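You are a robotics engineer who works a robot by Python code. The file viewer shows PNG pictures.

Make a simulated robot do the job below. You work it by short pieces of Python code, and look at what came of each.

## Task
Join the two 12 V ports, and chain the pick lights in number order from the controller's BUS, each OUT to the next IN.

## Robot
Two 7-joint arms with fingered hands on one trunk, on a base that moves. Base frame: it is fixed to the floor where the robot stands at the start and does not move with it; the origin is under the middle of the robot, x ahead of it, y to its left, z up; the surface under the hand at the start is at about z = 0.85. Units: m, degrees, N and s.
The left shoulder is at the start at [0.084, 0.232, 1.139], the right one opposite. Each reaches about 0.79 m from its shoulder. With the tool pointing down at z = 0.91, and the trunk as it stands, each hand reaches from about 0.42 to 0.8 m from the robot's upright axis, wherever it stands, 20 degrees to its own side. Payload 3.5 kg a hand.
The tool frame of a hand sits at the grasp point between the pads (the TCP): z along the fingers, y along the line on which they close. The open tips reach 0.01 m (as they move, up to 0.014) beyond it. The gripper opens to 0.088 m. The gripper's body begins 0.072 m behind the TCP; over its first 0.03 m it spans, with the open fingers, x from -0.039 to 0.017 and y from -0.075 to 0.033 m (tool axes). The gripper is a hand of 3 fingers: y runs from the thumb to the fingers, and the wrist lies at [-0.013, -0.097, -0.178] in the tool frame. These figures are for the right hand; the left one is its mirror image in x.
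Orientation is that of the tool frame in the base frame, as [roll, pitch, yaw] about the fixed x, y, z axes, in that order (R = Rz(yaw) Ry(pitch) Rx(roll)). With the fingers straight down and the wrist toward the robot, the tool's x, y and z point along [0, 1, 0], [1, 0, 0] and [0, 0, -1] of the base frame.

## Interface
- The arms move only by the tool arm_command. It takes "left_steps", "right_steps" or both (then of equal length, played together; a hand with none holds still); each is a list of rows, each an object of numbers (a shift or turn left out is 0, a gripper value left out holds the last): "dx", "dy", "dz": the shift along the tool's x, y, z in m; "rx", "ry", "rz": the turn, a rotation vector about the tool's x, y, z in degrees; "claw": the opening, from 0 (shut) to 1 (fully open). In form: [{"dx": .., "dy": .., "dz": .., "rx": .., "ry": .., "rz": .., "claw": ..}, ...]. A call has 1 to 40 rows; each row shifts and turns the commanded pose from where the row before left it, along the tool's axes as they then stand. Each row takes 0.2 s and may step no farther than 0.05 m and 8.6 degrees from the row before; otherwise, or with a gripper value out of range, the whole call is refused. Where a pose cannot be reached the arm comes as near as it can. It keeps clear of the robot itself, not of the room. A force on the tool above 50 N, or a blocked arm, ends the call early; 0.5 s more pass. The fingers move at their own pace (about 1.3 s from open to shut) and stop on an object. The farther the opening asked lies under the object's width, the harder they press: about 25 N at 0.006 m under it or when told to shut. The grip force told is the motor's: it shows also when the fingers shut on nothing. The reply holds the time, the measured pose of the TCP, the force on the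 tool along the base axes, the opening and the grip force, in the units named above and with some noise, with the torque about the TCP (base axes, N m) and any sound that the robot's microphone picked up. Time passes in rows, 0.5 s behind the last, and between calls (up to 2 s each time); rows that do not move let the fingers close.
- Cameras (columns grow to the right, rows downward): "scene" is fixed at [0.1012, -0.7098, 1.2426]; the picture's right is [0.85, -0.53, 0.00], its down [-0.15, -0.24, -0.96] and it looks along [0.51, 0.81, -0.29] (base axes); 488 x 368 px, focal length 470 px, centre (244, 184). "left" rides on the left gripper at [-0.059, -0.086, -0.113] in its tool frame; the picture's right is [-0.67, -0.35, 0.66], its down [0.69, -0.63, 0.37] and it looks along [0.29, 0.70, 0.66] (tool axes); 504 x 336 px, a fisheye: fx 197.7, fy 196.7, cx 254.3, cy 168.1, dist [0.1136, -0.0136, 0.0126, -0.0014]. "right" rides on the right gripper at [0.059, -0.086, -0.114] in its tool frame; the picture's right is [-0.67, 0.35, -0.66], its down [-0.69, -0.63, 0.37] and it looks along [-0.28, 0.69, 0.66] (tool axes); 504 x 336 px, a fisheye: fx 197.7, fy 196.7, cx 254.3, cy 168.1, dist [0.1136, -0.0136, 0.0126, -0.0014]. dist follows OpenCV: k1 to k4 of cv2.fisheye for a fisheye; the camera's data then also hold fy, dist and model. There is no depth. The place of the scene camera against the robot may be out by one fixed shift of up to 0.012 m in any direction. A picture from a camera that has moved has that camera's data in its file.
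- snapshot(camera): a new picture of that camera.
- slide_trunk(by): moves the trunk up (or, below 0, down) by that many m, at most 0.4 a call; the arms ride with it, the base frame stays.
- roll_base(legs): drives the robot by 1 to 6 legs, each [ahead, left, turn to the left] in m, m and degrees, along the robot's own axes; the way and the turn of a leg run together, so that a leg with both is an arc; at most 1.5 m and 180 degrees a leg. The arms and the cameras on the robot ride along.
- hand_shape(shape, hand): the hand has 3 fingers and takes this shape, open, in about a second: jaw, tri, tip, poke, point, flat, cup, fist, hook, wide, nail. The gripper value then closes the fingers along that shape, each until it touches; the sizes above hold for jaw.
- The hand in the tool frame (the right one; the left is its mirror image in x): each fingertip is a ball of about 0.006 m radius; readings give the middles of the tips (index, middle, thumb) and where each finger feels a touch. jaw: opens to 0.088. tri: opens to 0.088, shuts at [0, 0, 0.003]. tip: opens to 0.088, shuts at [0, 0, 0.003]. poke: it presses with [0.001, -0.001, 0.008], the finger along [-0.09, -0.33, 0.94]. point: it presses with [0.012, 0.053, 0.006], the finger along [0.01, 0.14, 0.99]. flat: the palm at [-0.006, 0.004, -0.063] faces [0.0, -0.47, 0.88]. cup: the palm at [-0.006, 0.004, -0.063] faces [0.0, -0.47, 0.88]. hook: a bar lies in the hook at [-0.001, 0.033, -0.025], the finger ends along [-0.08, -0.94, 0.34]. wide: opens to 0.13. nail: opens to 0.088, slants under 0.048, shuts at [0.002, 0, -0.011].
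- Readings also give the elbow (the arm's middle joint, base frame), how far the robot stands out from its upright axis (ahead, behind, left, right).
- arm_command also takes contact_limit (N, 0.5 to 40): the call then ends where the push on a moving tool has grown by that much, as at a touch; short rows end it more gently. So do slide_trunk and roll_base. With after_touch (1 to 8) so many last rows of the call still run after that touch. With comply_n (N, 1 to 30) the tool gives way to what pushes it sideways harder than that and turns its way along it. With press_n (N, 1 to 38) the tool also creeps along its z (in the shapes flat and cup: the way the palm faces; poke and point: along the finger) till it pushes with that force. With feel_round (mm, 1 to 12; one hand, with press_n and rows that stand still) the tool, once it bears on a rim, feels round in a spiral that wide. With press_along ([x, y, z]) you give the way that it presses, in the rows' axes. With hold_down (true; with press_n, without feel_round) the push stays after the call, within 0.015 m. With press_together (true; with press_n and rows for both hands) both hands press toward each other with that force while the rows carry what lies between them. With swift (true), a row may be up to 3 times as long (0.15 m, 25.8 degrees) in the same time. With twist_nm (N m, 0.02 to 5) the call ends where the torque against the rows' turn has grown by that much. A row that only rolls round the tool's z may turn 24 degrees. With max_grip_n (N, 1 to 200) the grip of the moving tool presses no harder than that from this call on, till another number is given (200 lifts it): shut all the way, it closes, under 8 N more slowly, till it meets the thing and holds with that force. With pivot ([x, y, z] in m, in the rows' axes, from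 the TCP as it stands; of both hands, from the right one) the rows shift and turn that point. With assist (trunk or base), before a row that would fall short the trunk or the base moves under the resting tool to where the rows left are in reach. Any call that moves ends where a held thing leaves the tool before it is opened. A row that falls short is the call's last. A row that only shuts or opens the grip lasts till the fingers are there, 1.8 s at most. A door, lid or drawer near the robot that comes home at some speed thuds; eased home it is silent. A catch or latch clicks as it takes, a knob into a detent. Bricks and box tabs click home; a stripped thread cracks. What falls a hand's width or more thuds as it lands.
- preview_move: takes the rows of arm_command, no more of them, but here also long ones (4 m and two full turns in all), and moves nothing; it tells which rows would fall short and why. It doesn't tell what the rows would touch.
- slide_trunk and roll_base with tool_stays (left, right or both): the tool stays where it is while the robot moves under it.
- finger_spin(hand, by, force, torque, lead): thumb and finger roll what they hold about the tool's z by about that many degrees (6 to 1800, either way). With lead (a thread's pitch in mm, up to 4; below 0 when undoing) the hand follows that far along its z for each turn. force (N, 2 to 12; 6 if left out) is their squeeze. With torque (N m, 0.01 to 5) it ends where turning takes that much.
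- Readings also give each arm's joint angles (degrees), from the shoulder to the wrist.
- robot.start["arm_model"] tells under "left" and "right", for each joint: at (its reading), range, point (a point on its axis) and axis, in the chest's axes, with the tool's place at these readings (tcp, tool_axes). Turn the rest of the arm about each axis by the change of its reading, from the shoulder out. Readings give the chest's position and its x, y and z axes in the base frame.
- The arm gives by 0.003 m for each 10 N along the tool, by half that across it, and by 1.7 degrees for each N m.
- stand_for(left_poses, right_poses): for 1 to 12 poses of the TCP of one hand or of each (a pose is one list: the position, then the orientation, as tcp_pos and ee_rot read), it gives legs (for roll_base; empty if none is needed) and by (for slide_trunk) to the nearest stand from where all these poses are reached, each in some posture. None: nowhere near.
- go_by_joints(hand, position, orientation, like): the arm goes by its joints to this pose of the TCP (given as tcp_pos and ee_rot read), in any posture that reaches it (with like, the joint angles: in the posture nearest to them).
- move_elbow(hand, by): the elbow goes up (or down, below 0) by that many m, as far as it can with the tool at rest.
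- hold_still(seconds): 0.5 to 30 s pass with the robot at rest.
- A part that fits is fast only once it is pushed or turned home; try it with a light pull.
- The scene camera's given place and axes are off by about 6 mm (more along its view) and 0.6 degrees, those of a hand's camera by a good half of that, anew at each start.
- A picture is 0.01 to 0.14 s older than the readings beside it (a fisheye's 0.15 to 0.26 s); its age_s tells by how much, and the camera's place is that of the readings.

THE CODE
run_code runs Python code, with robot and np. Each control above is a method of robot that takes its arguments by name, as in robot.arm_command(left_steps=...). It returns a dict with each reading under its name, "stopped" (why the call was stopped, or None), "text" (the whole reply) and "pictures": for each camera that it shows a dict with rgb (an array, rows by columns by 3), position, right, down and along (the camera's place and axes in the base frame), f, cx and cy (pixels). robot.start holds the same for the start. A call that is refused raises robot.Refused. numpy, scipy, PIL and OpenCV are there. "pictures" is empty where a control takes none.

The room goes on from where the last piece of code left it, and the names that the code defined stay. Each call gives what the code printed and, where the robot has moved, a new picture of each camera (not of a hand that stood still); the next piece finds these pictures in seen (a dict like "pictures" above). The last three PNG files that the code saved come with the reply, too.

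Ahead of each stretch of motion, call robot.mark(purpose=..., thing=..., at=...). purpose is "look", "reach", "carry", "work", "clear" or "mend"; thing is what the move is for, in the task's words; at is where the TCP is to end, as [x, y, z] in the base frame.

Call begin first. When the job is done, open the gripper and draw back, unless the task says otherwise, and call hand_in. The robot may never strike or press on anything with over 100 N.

Request:
begin()

```text
The code runs in /workdir/runs/start0.
time_s: 0.0
left_tcp_pos: [0.434, 0.2593, 1.2369]
left_ee_rot: [-179.9, 0.1, 90.1]
left_wrist_force: [-0.6, -0.2, -0.3]
left_ft_torque: [-0.02, 0.02, -0.01]
left_opening: 0.0875
left_finger_force: 0.0
left_shape: jaw
left_fingertips: [[-0.0053, 0.0483, 0.0013], [0.0085, 0.0497, 0.0026], [0.0004, -0.0502, 0.0007]]
left_joint angles: [111.6, 88.0, -49.6, 112.1, 140.1, -124.0, 96.1]
left_elbow: [0.2101, 0.4791, 1.261]
right_tcp_pos: [0.4833, -0.1821, 1.2174]
right_ee_rot: [-179.9, 0.0, 90.0]
right_wrist_force: [0.3, 0.7, 0.2]
right_ft_torque: [-0.05, 0.0, -0.01]
right_opening: 0.0875
right_finger_force: 0.1
right_shape: jaw
right_fingertips: [[0.0047, 0.0485, 0.0018], [-0.0093, 0.0499, 0.0027], [-0.0004, -0.0493, 0.0012]]
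right_joint angles: [123.3, 75.1, -68.8, 106.6, -123.8, 112.0, -156.3]
right_elbow: [0.2597, -0.4284, 1.2891]
trunk travel left (down, up): [-0.2, 0.255]
robot x, y, heading: [-0.0016, 0.0022, -0.2]
stands out: [0.549, 0.23, 0.547, 0.492]
chest position: [0.0251, 0.0001, 1.1223]
chest axes: [[0.9848, -0.0001, -0.1738], [0.0, 1.0, -0.0003], [0.1738, 0.0003, 0.9848]]
at 0 s; pictures: scene, right, left
```

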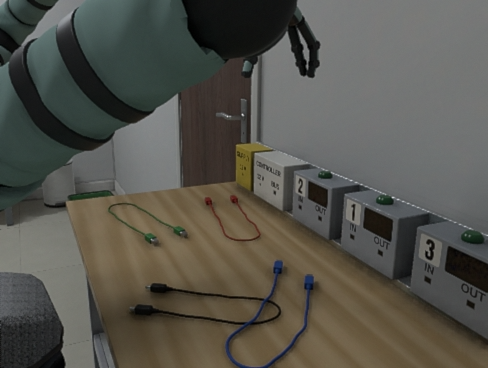

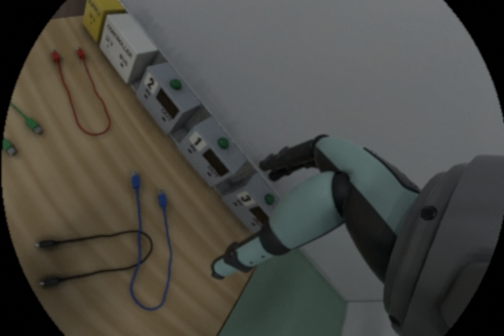

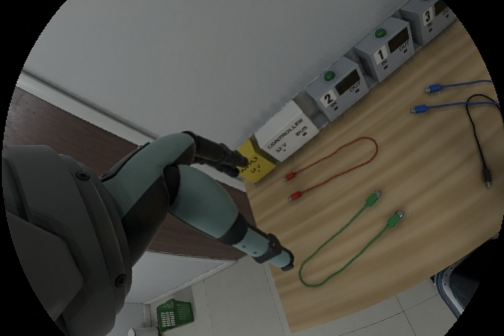

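```python
import numpy as np, cv2, os
from PIL import Image
print(os.getcwd())
print(robot.start.keys())
for k,v in robot.start['pictures'].items():
    print(k,{kk:(vv if kk!='rgb' else vv.shape) for kk,vv in v.items()})
print(robot.start['arm_model'])
def up(p,name,s=3,box=None):
    im=p['rgb']
    if box is not None:
        im=im[box[1]:box[3],box[0]:box[2]]
    im=cv2.resize(np.ascontiguousarray(im),None,fx=s,fy=s,interpolation=cv2.INTER_CUBIC)
    Image.fromarray(im).save(name)
P0=robot.start['pictures']
up(P0['scene'],'s.png');up(P0['left'],'l.png');up(P0['right'],'r.png')
```

```text
/workdir/runs/start0
dict_keys(['stopped', 'text', 'time_s', 'left_tcp_pos', 'left_ee_rot', 'left_wrist_force', 'left_ft_torque', 'left_opening', 'left_finger_force', 'left_shape', 'left_fingertips', 'left_joint angles', 'left_elbow', 'right_tcp_pos', 'right_ee_rot', 'right_wrist_force', 'right_ft_torque', 'right_opening', 'right_finger_force', 'right_shape', 'right_fingertips', 'right_joint angles', 'right_elbow', 'trunk travel left (down, up)', 'robot x, y, heading', 'stands out', 'chest position', 'chest axes', 'pictures', 'arm_model'])
scene {'position': array([ 0.1012, -0.7098,  1.2426]), 'right': array([ 0.8473, -0.5311,  0.    ]), 'down': array([-0.1517, -0.2421, -0.9583]), 'along': array([ 0.509 ,  0.812 , -0.2857]), 'f': 470.0, 'cx': 244.0, 'cy': 184.0, 'age_s': 0.109, 'rgb': (368, 488, 3)}
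right {'position': array([ 0.3982, -0.1223,  1.3328]), 'right': array([ 0.3509, -0.669 ,  0.6552]), 'down': array([-0.6291, -0.6867, -0.3643]), 'along': array([ 0.6936, -0.2844, -0.6618]), 'f': 197.7, 'cx': 254.3, 'cy': 168.1, 'fy': 196.7, 'dist': array([ 0.1136, -0.0136,  0.0126, -0.0014]), 'model': 'fisheye', 'age_s': 0.225, 'rgb': (336, 504, 3)}
left {'position': array([0.3493, 0.2   , 1.351 ]), 'right': array([-0.3477, -0.6702, -0.6557]), 'down': array([-0.6302,  0.6848, -0.3657]), 'along': array([ 0.6942,  0.2861, -0.6605]), 'f': 197.7, 'cx': 254.3, 'cy': 168.1, 'fy': 196.7, 'dist': array([ 0.1136, -0.0136,  0.0126, -0.0014]), 'model': 'fisheye', 'age_s': 0.2, 'rgb': (336, 504, 3)}
{'left': {'at': [111.61, 87.95, -49.59, 112.05, 140.12, -124.01, 96.11], 'range': [[-66.0, 170.0], [-23.0, 147.0], [-147.0, 147.0], [2.0, 144.0], [-164.0, 164.0], [-164.0, 164.0], [-172.0, 172.0]], 'point': [[0.0364, 0.1727, 0.0008], [0.0549, 0.232, 0.0269], [0.0824, 0.3103, 0.0627], [0.1591, 0.4785, 0.168], [0.1976, 0.4245, 0.2373], [0.2523, 0.2719, 0.3445], [0.2927, 0.2719, 0.3071]], 'axis': [[0.0009, -0.9553, -0.2958], [-0.371, -0.275, 0.887], [-0.3051, -0.866, -0.3961], [0.8511, -0.0613, -0.5215], [-0.2815, 0.7851, -0.5517], [-0.9524, 0.0912, -0.2908], [-0.7329, -0.0003, 0.6803]], 'slides': [False, False, False, False, False, False, False], 'tcp': [0.379, 0.2592, 0.1865], 'tool_axes': [[-0.0008, 1.0, -0.0005], [0.9844, 0.0009, 0.1759], [0.1759, -0.0003, -0.9844]]}, 'right': {'at': [123.27, 75.14, -68.75, 106.61, -123.78, 111.99, -156.26], 'range': [[-66.0, 170.0], [-23.0, 147.0], [-147.0, 147.0], [2.0, 144.0], [-164.0, 164.0], [-164.0, 164.0], [-172.0, 172.0]], 'point': [[0.0364, -0.1733, 0.0007], [0.053, -0.2316, 0.0302], [0.0929, -0.297, 0.0781], [0.1994, -0.4297, 0.2059], [0.2442,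 -0.3646, 0.2603], [0.3053, -0.1959, 0.335], [0.3456, -0.1958, 0.2975]], 'axis': [[-0.0008, -0.9554, 0.2952], [0.551, -0.2468, -0.7972], [0.4421, -0.7239, 0.5297], [-0.7701, -0.0035, 0.638], [0.3144, 0.8681, 0.3842], [0.1284, 0.7932, -0.5953], [0.7323, 0.0009, -0.681]], 'slides': [False, False, False, False, False, False, False], 'tcp': [0.4318, -0.183, 0.1769], 'tool_axes': [[-0.0006, 1.0, 0.0007], [0.9846, 0.0004, 0.1751], [0.1751, 0.0008, -0.9846]]}}
at 0 s; pictures: s.png, l.png, r.png
```

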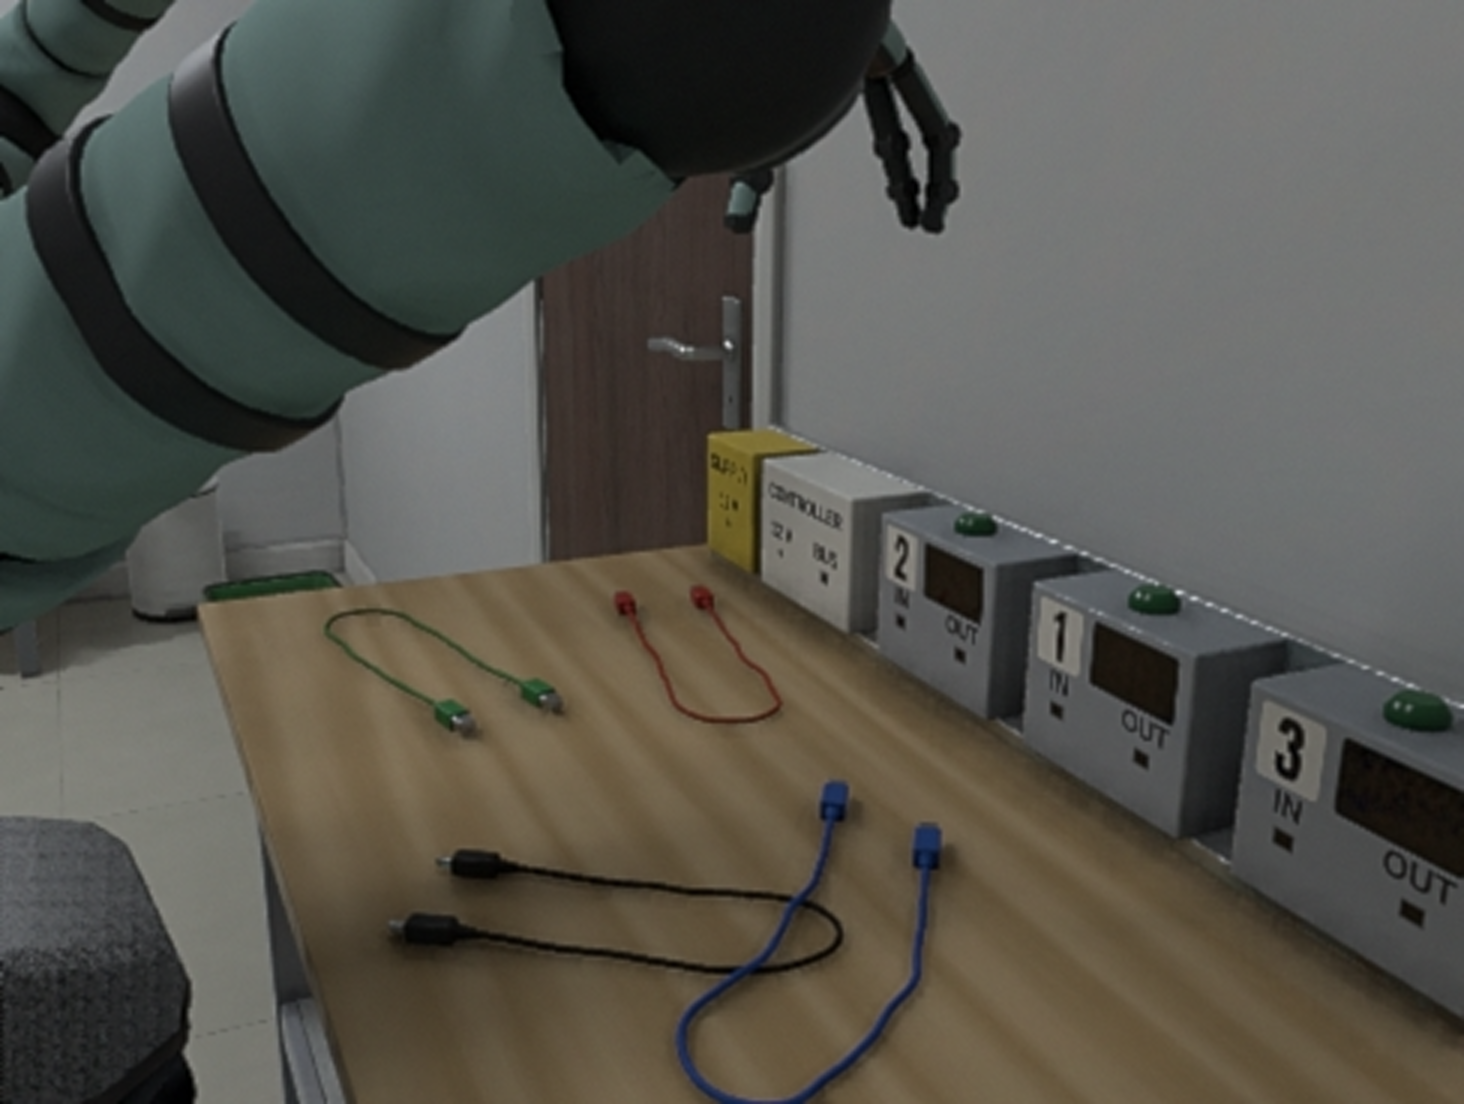

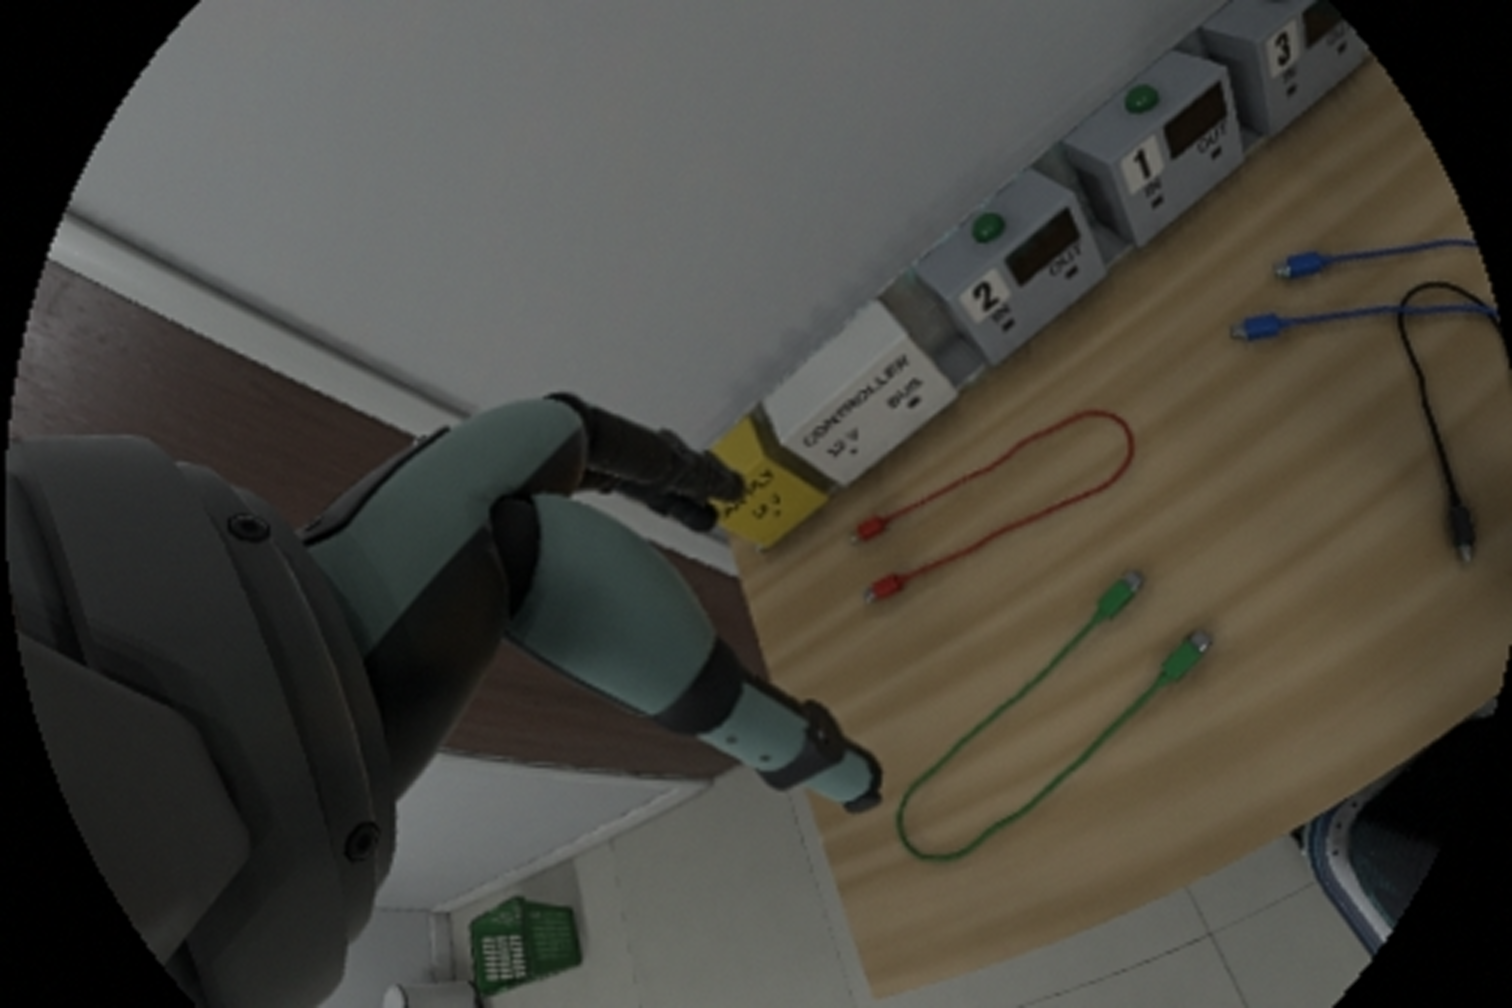

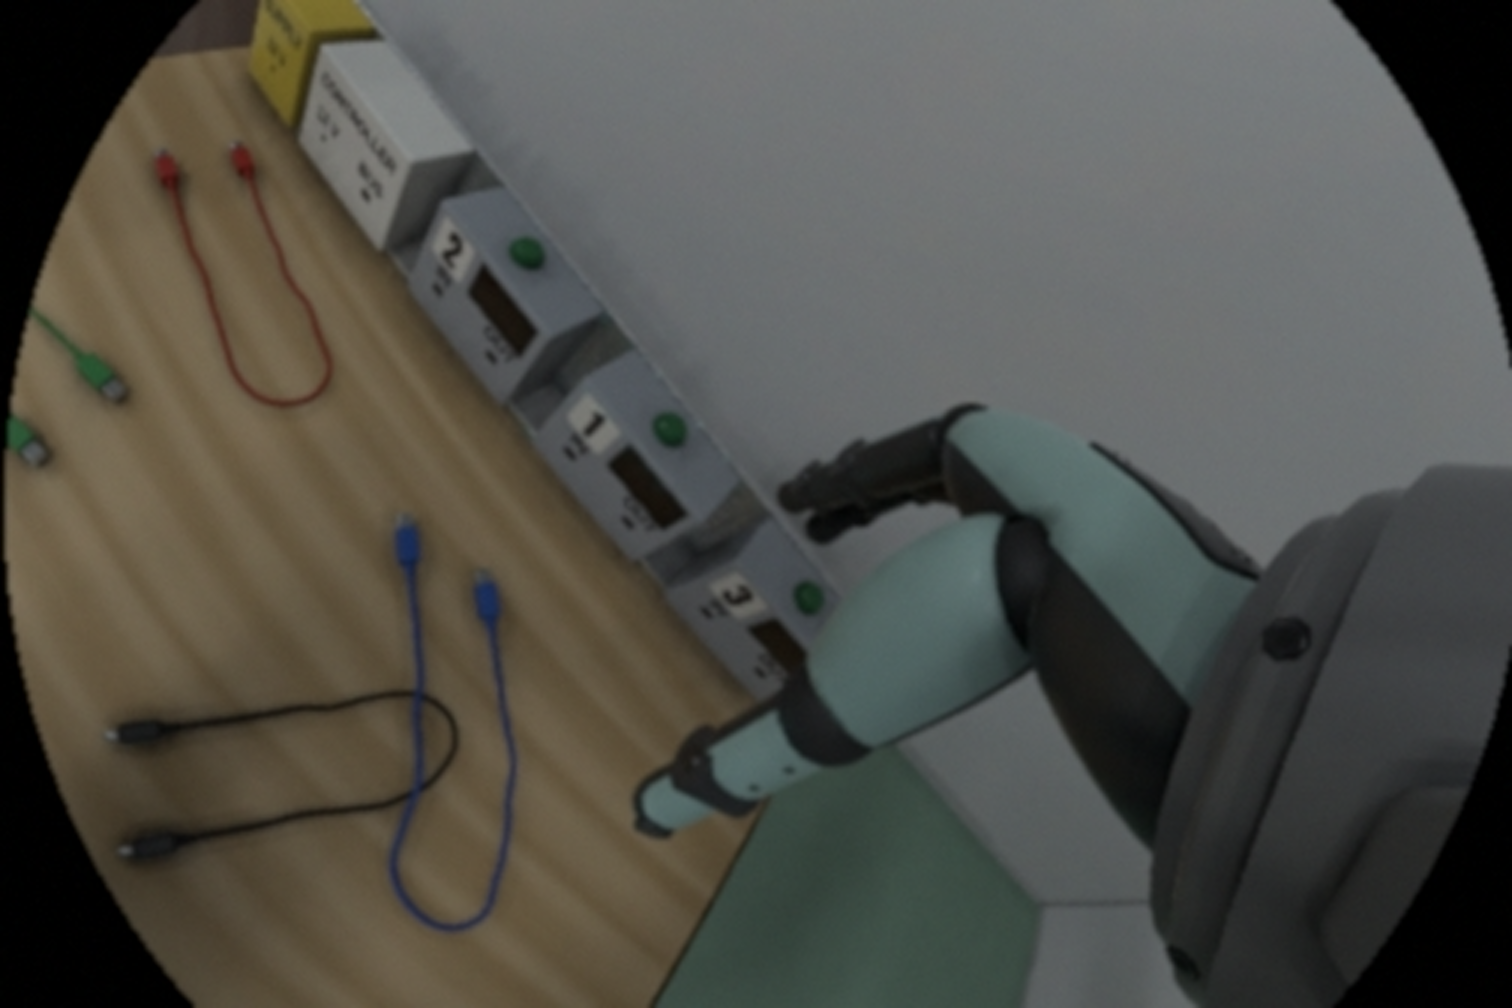

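```python
from scipy.spatial.transform import Rotation as Rot
def snap(cam,n=6):
    acc=None
    for i in range(n):
        r=robot.snapshot(camera=cam)
        p=r['pictures'][cam]
        acc=p['rgb'].astype(np.float32) if acc is None else acc+p['rgb']
    p=dict(p); p['rgbf']=acc/n; p['rgb']=np.clip(acc/n,0,255).astype(np.uint8); p['reading']={k:v for k,v in r.items() if k not in('pictures','text')}
    return p
def proj(p,X):
    X=np.asarray(X,float); d=X-p['position']
    x=d@p['right'];y=d@p['down'];z=d@p['along']
    if p.get('model')=='fisheye':
        r=np.hypot(x,y); th=np.arctan2(r,z); k=p['dist']
        thd=th*(1+k[0]*th**2+k[1]*th**4+k[2]*th**6+k[3]*th**8)
        s=thd/np.maximum(r,1e-12)
        return np.stack([p['cx']+p['f']*x*s,p['cy']+p['fy']*y*s],-1)
    return np.stack([p['cx']+p['f']*x/z,p['cy']+p['f']*y/z],-1)
def ray(p,uv):
    u,v=uv
    if p.get('model')=='fisheye':
        a=(u-p['cx'])/p['f'];b=(v-p['cy'])/p['fy'];thd=np.hypot(a,b);k=p['dist'];th=thd
        for i in range(30):
            th=th-(th*(1+k[0]*th**2+k[1]*th**4+k[2]*th**6+k[3]*th**8)-thd)/(1+3*k[0]*th**2+5*k[1]*th**4+7*k[2]*th**6+9*k[3]*th**8)
        s=np.sin(th)/max(thd,1e-12); d=p['right']*a*s+p['down']*b*s+p['along']*np.cos(th)
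    else:
        d=p['right']*(u-p['cx'])/p['f']+p['down']*(v-p['cy'])/p['f']+p['along']
    return d/np.linalg.norm(d)
def onplane(p,uv,axis,val):
    d=ray(p,uv); t=(val-p['position'][axis])/d[axis]; return p['position']+t*d
def tri(obs):
    A=np.zeros((3,3));b=np.zeros(3)
    for p,uv in obs:
        d=ray(p,uv);M=np.eye(3)-np.outer(d,d);A+=M;b+=M@p['position']
    X=np.linalg.solve(A,b)
    return X,[np.round(proj(p,X)-np.array(uv),1) for p,uv in obs]
def ortho(p,O,U,V,w,h,res):
    # image pixel (i,j) -> O+U*j*res+V*i*res
    jj,ii=np.meshgrid(np.arange(int(w/res)),np.arange(int(h/res)))
    X=np.array(O)+jj[...,None]*res*np.array(U,float)+ii[...,None]*res*np.array(V,float)
    uv=proj(p,X).astype(np.float32)
    src=p.get('rgbf',p['rgb'].astype(np.float32))
    return cv2.remap(src,uv[...,0],uv[...,1],cv2.INTER_CUBIC)
def sv(im,name,gain=1.0):
    Image.fromarray(np.clip(im*gain,0,255).astype(np.uint8)).save(name)
def crop(p,box,s=8,gain=1.4,grid=10,marks=None):
    src=p.get('rgbf',p['rgb'].astype(np.float32))
    x0,y0,x1,y1=[int(b) for b in box]
    jj,ii=np.meshgrid(np.arange((x1-x0)*s),np.arange((y1-y0)*s))
    im=cv2.remap(src,(x0+jj/s).astype(np.float32),(y0+ii/s).astype(np.float32),cv2.INTER_CUBIC)
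    im=np.ascontiguousarray(np.clip(im*gain,0,255).astype(np.uint8))
    if grid:
        for x in range((x0//grid+1)*grid,x1,grid):
            cv2.line(im,((x-x0)*s,0),((x-x0)*s,8),(255,255,0),1);cv2.putText(im,str(x),((x-x0)*s-12,22),0,0.4,(255,255,0),1)
        for y in range((y0//grid+1)*grid,y1,grid):
            cv2.line(im,(0,(y-y0)*s),(8,(y-y0)*s),(255,255,0),1);cv2.putText(im,str(y),(10,(y-y0)*s+4),0,0.4,(255,255,0),1)
    if marks is not None:
        for m in marks:
            cv2.drawMarker(im,(int(round((m[0]-x0)*s)),int(round((m[1]-y0)*s))),(255,0,255),cv2.MARKER_CROSS,9,1)
    return im
S0=snap('scene',16);L0=snap('left',16);R0=snap('right',16)
print(S0['reading']['time_s'],R0['reading']['time_s'])
sv(crop(S0,(225,135,400,300),s=7),'a.png')
sv(crop(S0,(95,185,325,330),s=6),'b.png')
sv(crop(L0,(230,90,420,240),s=7),'c.png')
```

```text
Traceback (most recent call last):
  File "code2", line 63, in <module>
    print(S0['reading']['time_s'],R0['reading']['time_s'])
          ~~~~~~~~~~~~~^^^^^^^^^^
KeyError: 'time_s'
at 0 s; pictures: none, as the robot has not moved
```

```python
print(S0['reading'])
sv(crop(S0,(225,135,400,300),s=7),'a.png')
sv(crop(S0,(95,185,325,330),s=6),'b.png')
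sv(crop(L0,(230,90,420,240),s=7),'c.png')
```

```text
{'stopped': None, 'taken': ''}
at 0 s; pictures: a.png, b.png, c.png
```

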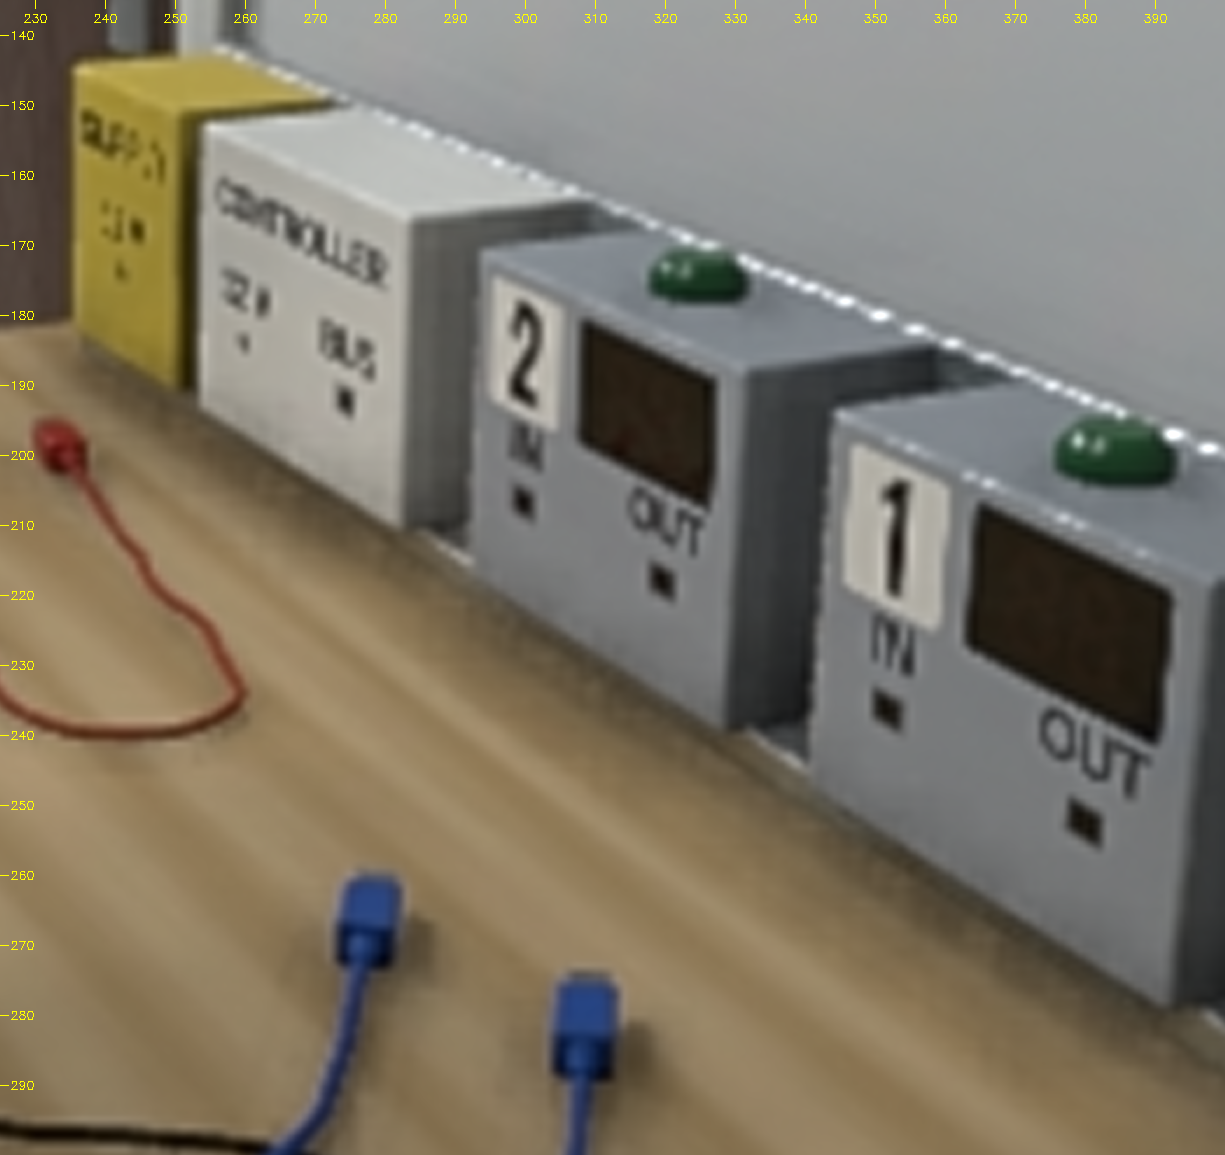

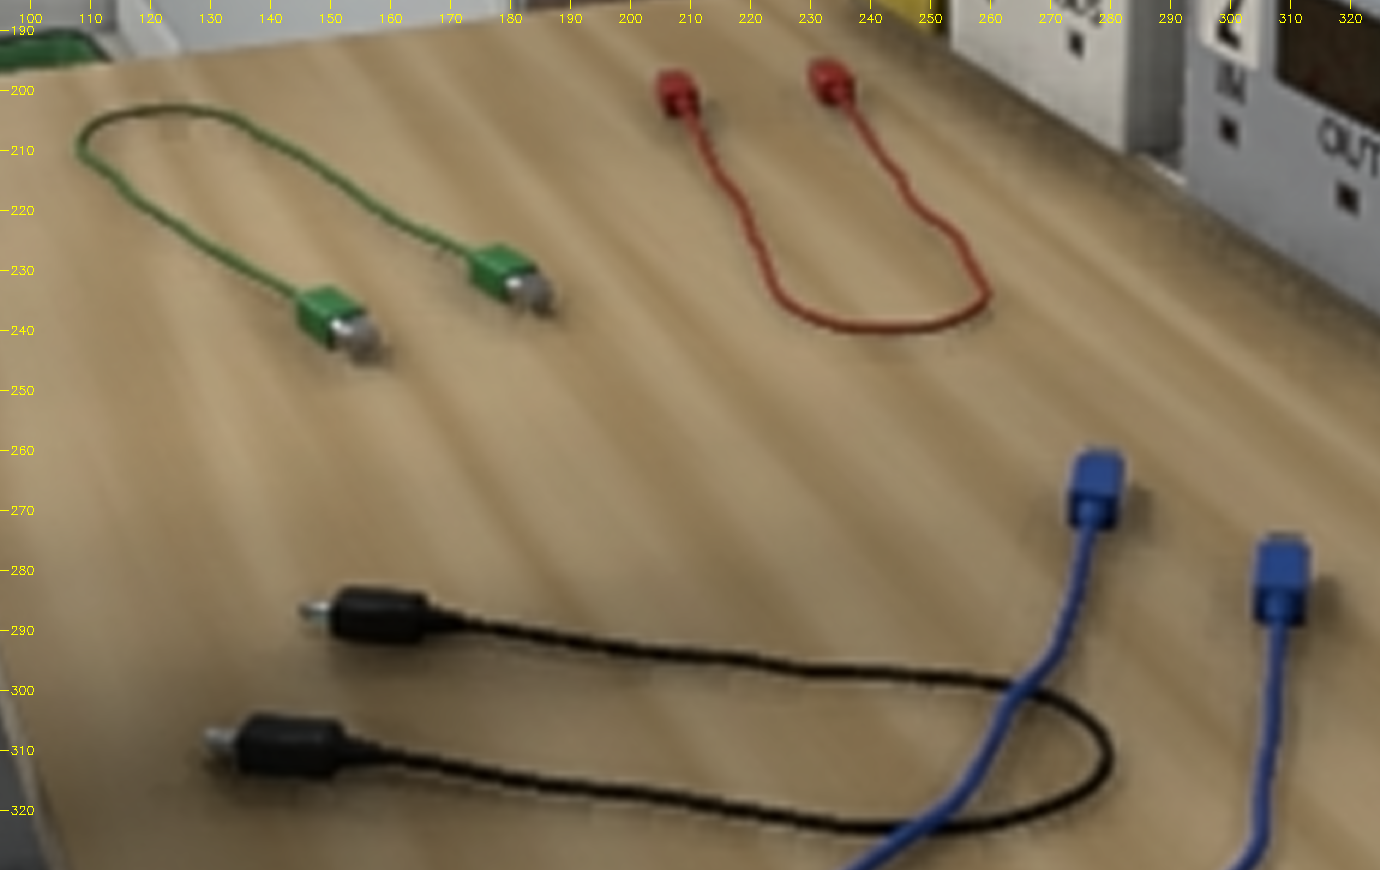

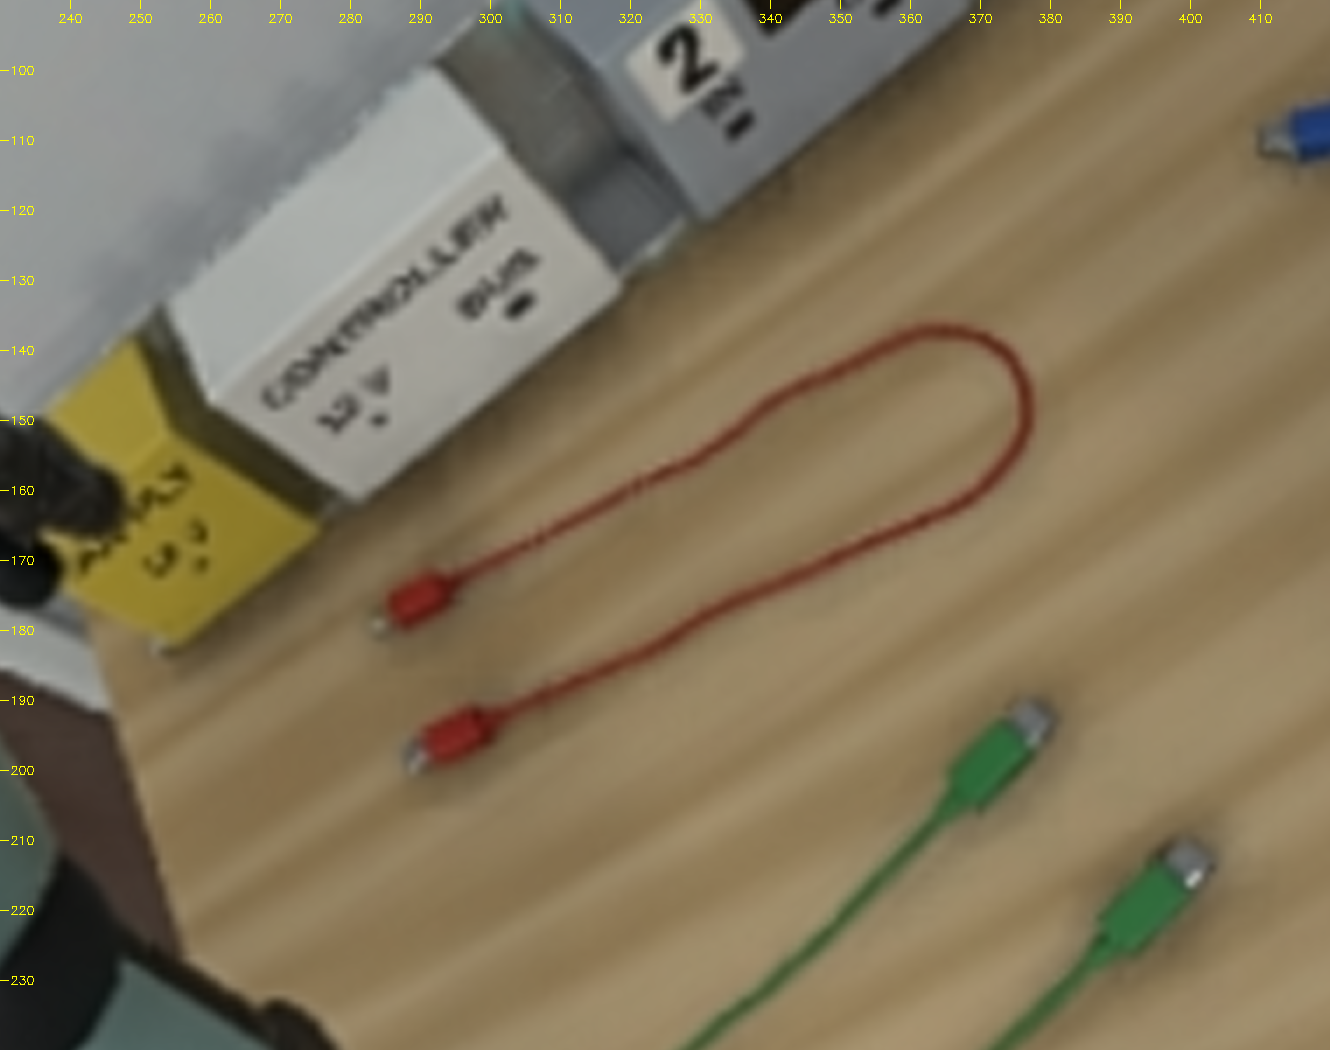

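```python
for p,n in((S0,'a.png'),(L0,'b.png'),(R0,'c.png')):
    im=ortho(p,[0.95,0.65,0.857],[0,-1,0],[-1,0,0],1.2,0.75,0.0008)
    im=np.ascontiguousarray(np.clip(im*1.4,0,255).astype(np.uint8))
    for y in np.arange(-0.5,0.65,0.1):
        j=int((0.65-y)/0.0008);cv2.line(im,(j,0),(j,12),(255,255,0),1);cv2.putText(im,'%.1f'%y,(j-12,26),0,0.5,(255,255,0),1)
    for x in np.arange(0.3,0.95,0.1):
        i=int((0.95-x)/0.0008);cv2.line(im,(0,i),(12,i),(255,255,0),1);cv2.putText(im,'%.1f'%x,(14,i+4),0,0.5,(255,255,0),1)
    sv(im,n)
```

```text
at 0 s; pictures: a.png, b.png, c.png
```

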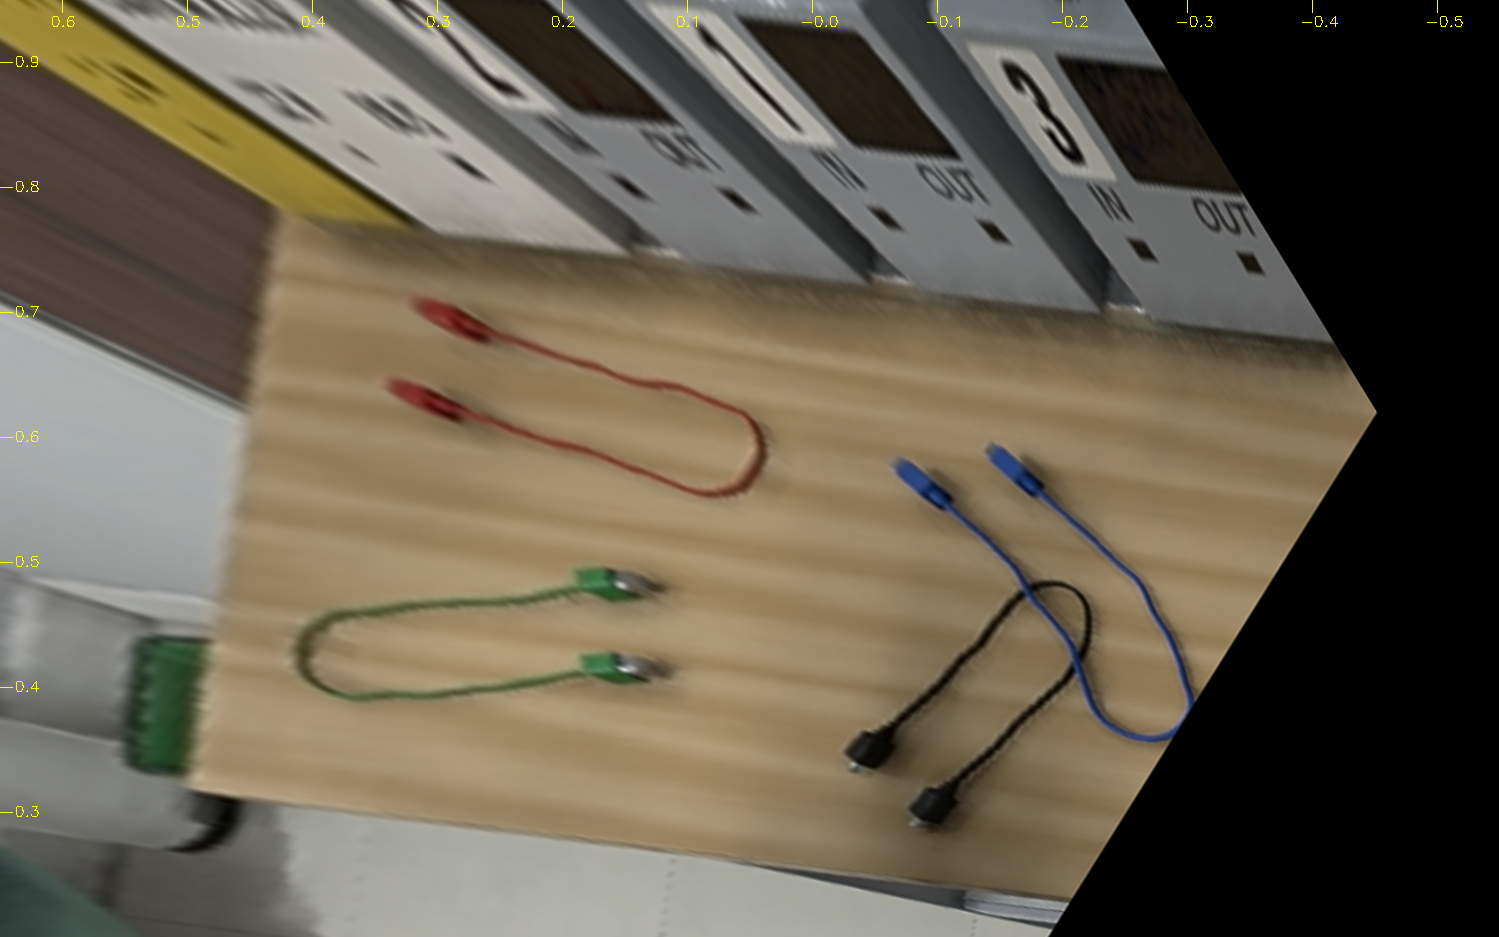

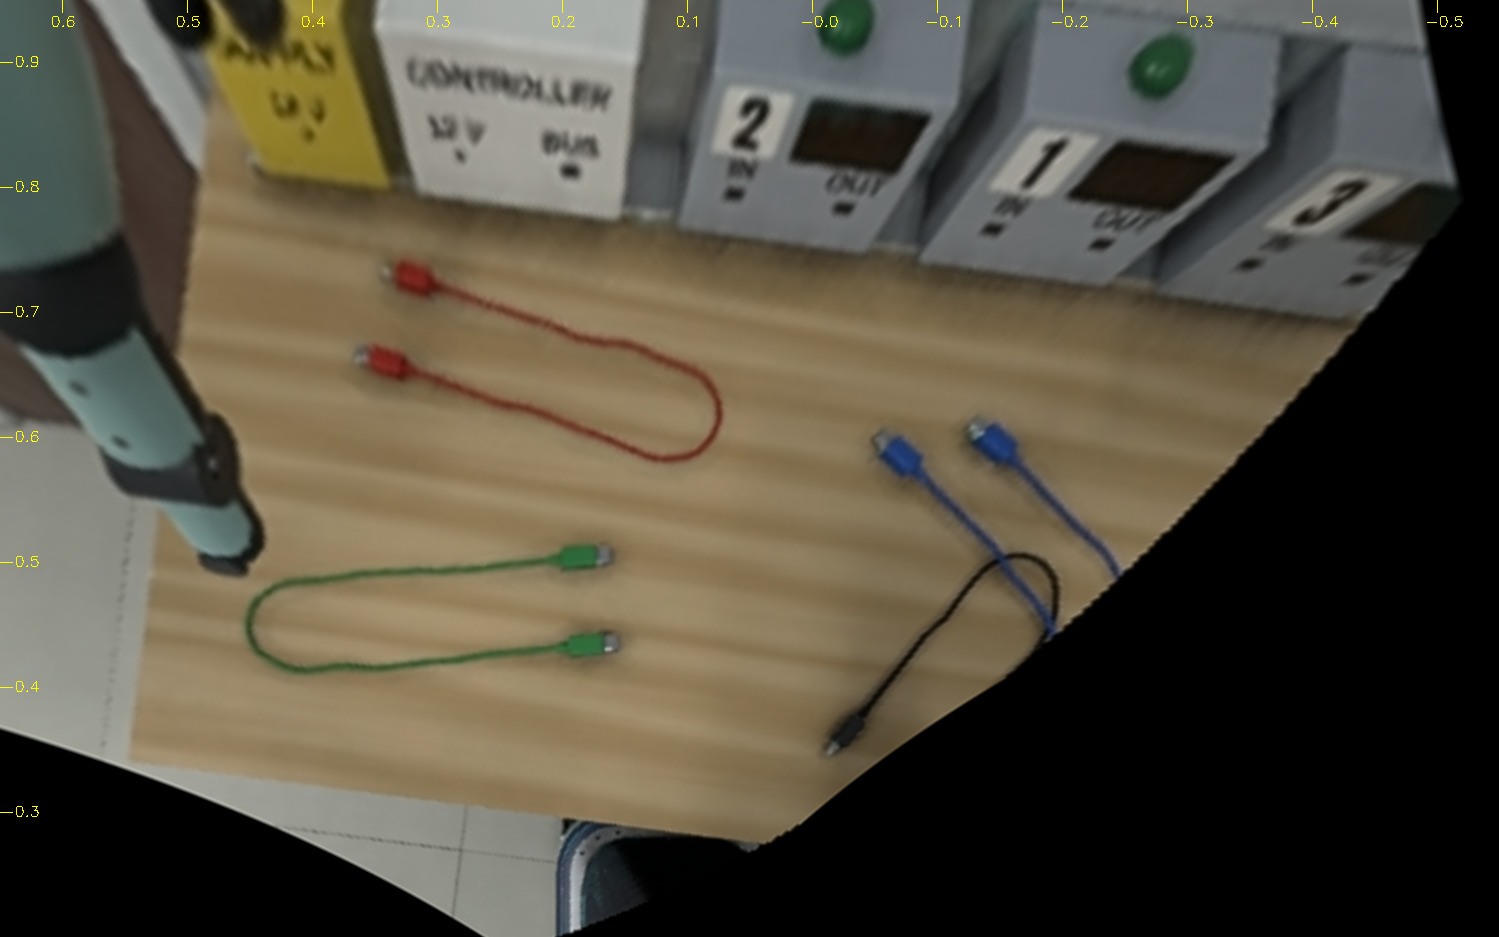

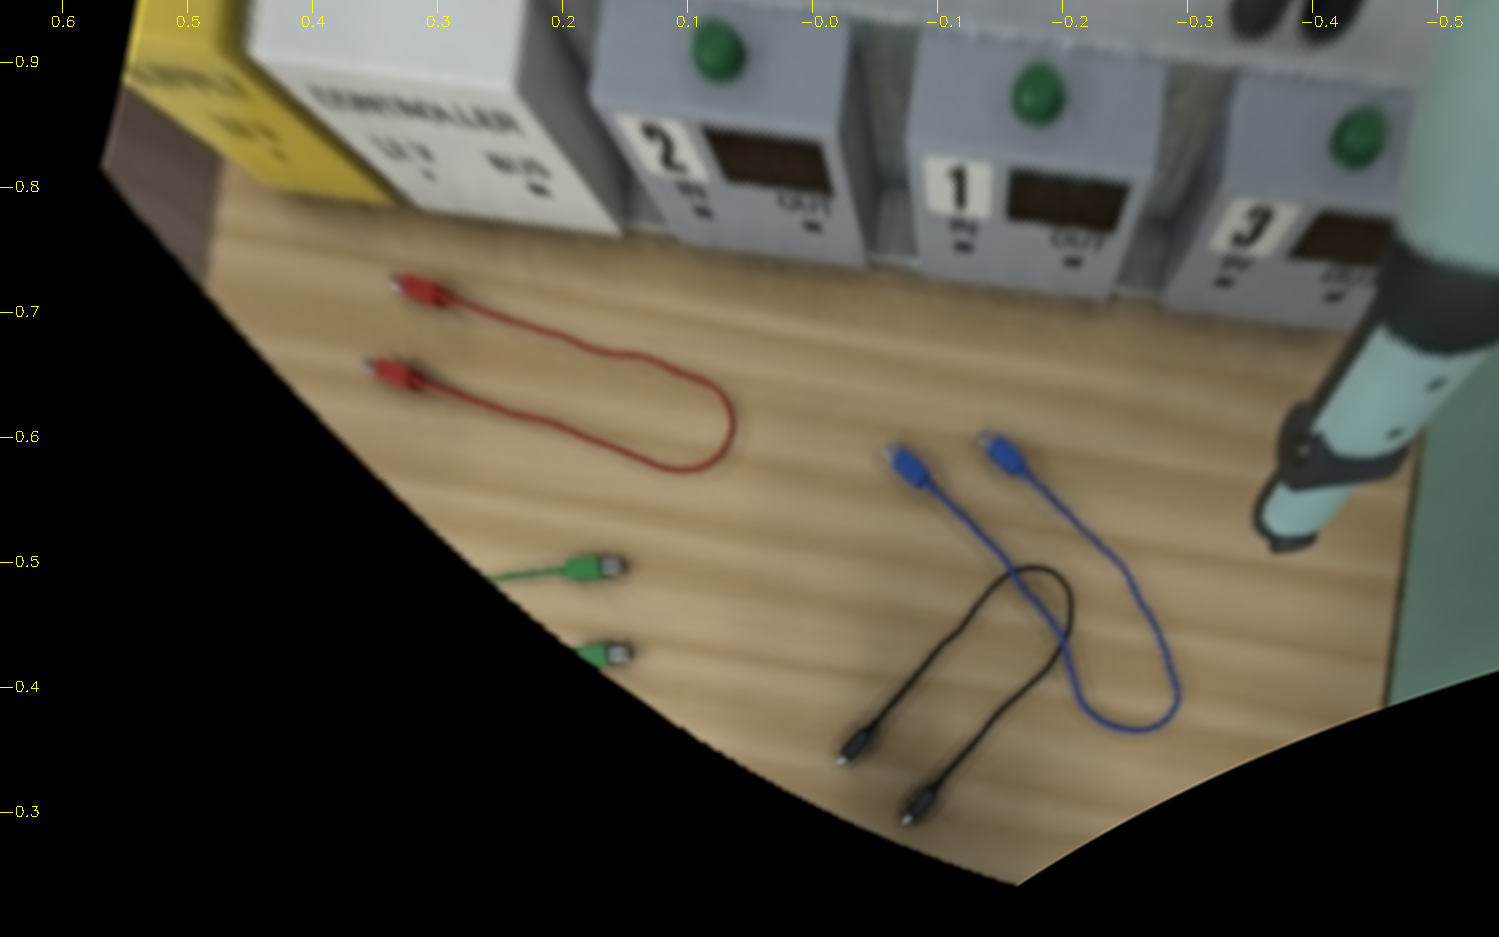

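```python
sv(crop(R0,(75,5,275,240),s=5),'a.png')
sv(crop(L0,(320,0,470,130),s=8),'b.png')
sv(crop(S0,(370,200,488,340),s=7),'c.png')
```

```text
at 0 s; pictures: a.png, b.png, c.png
```

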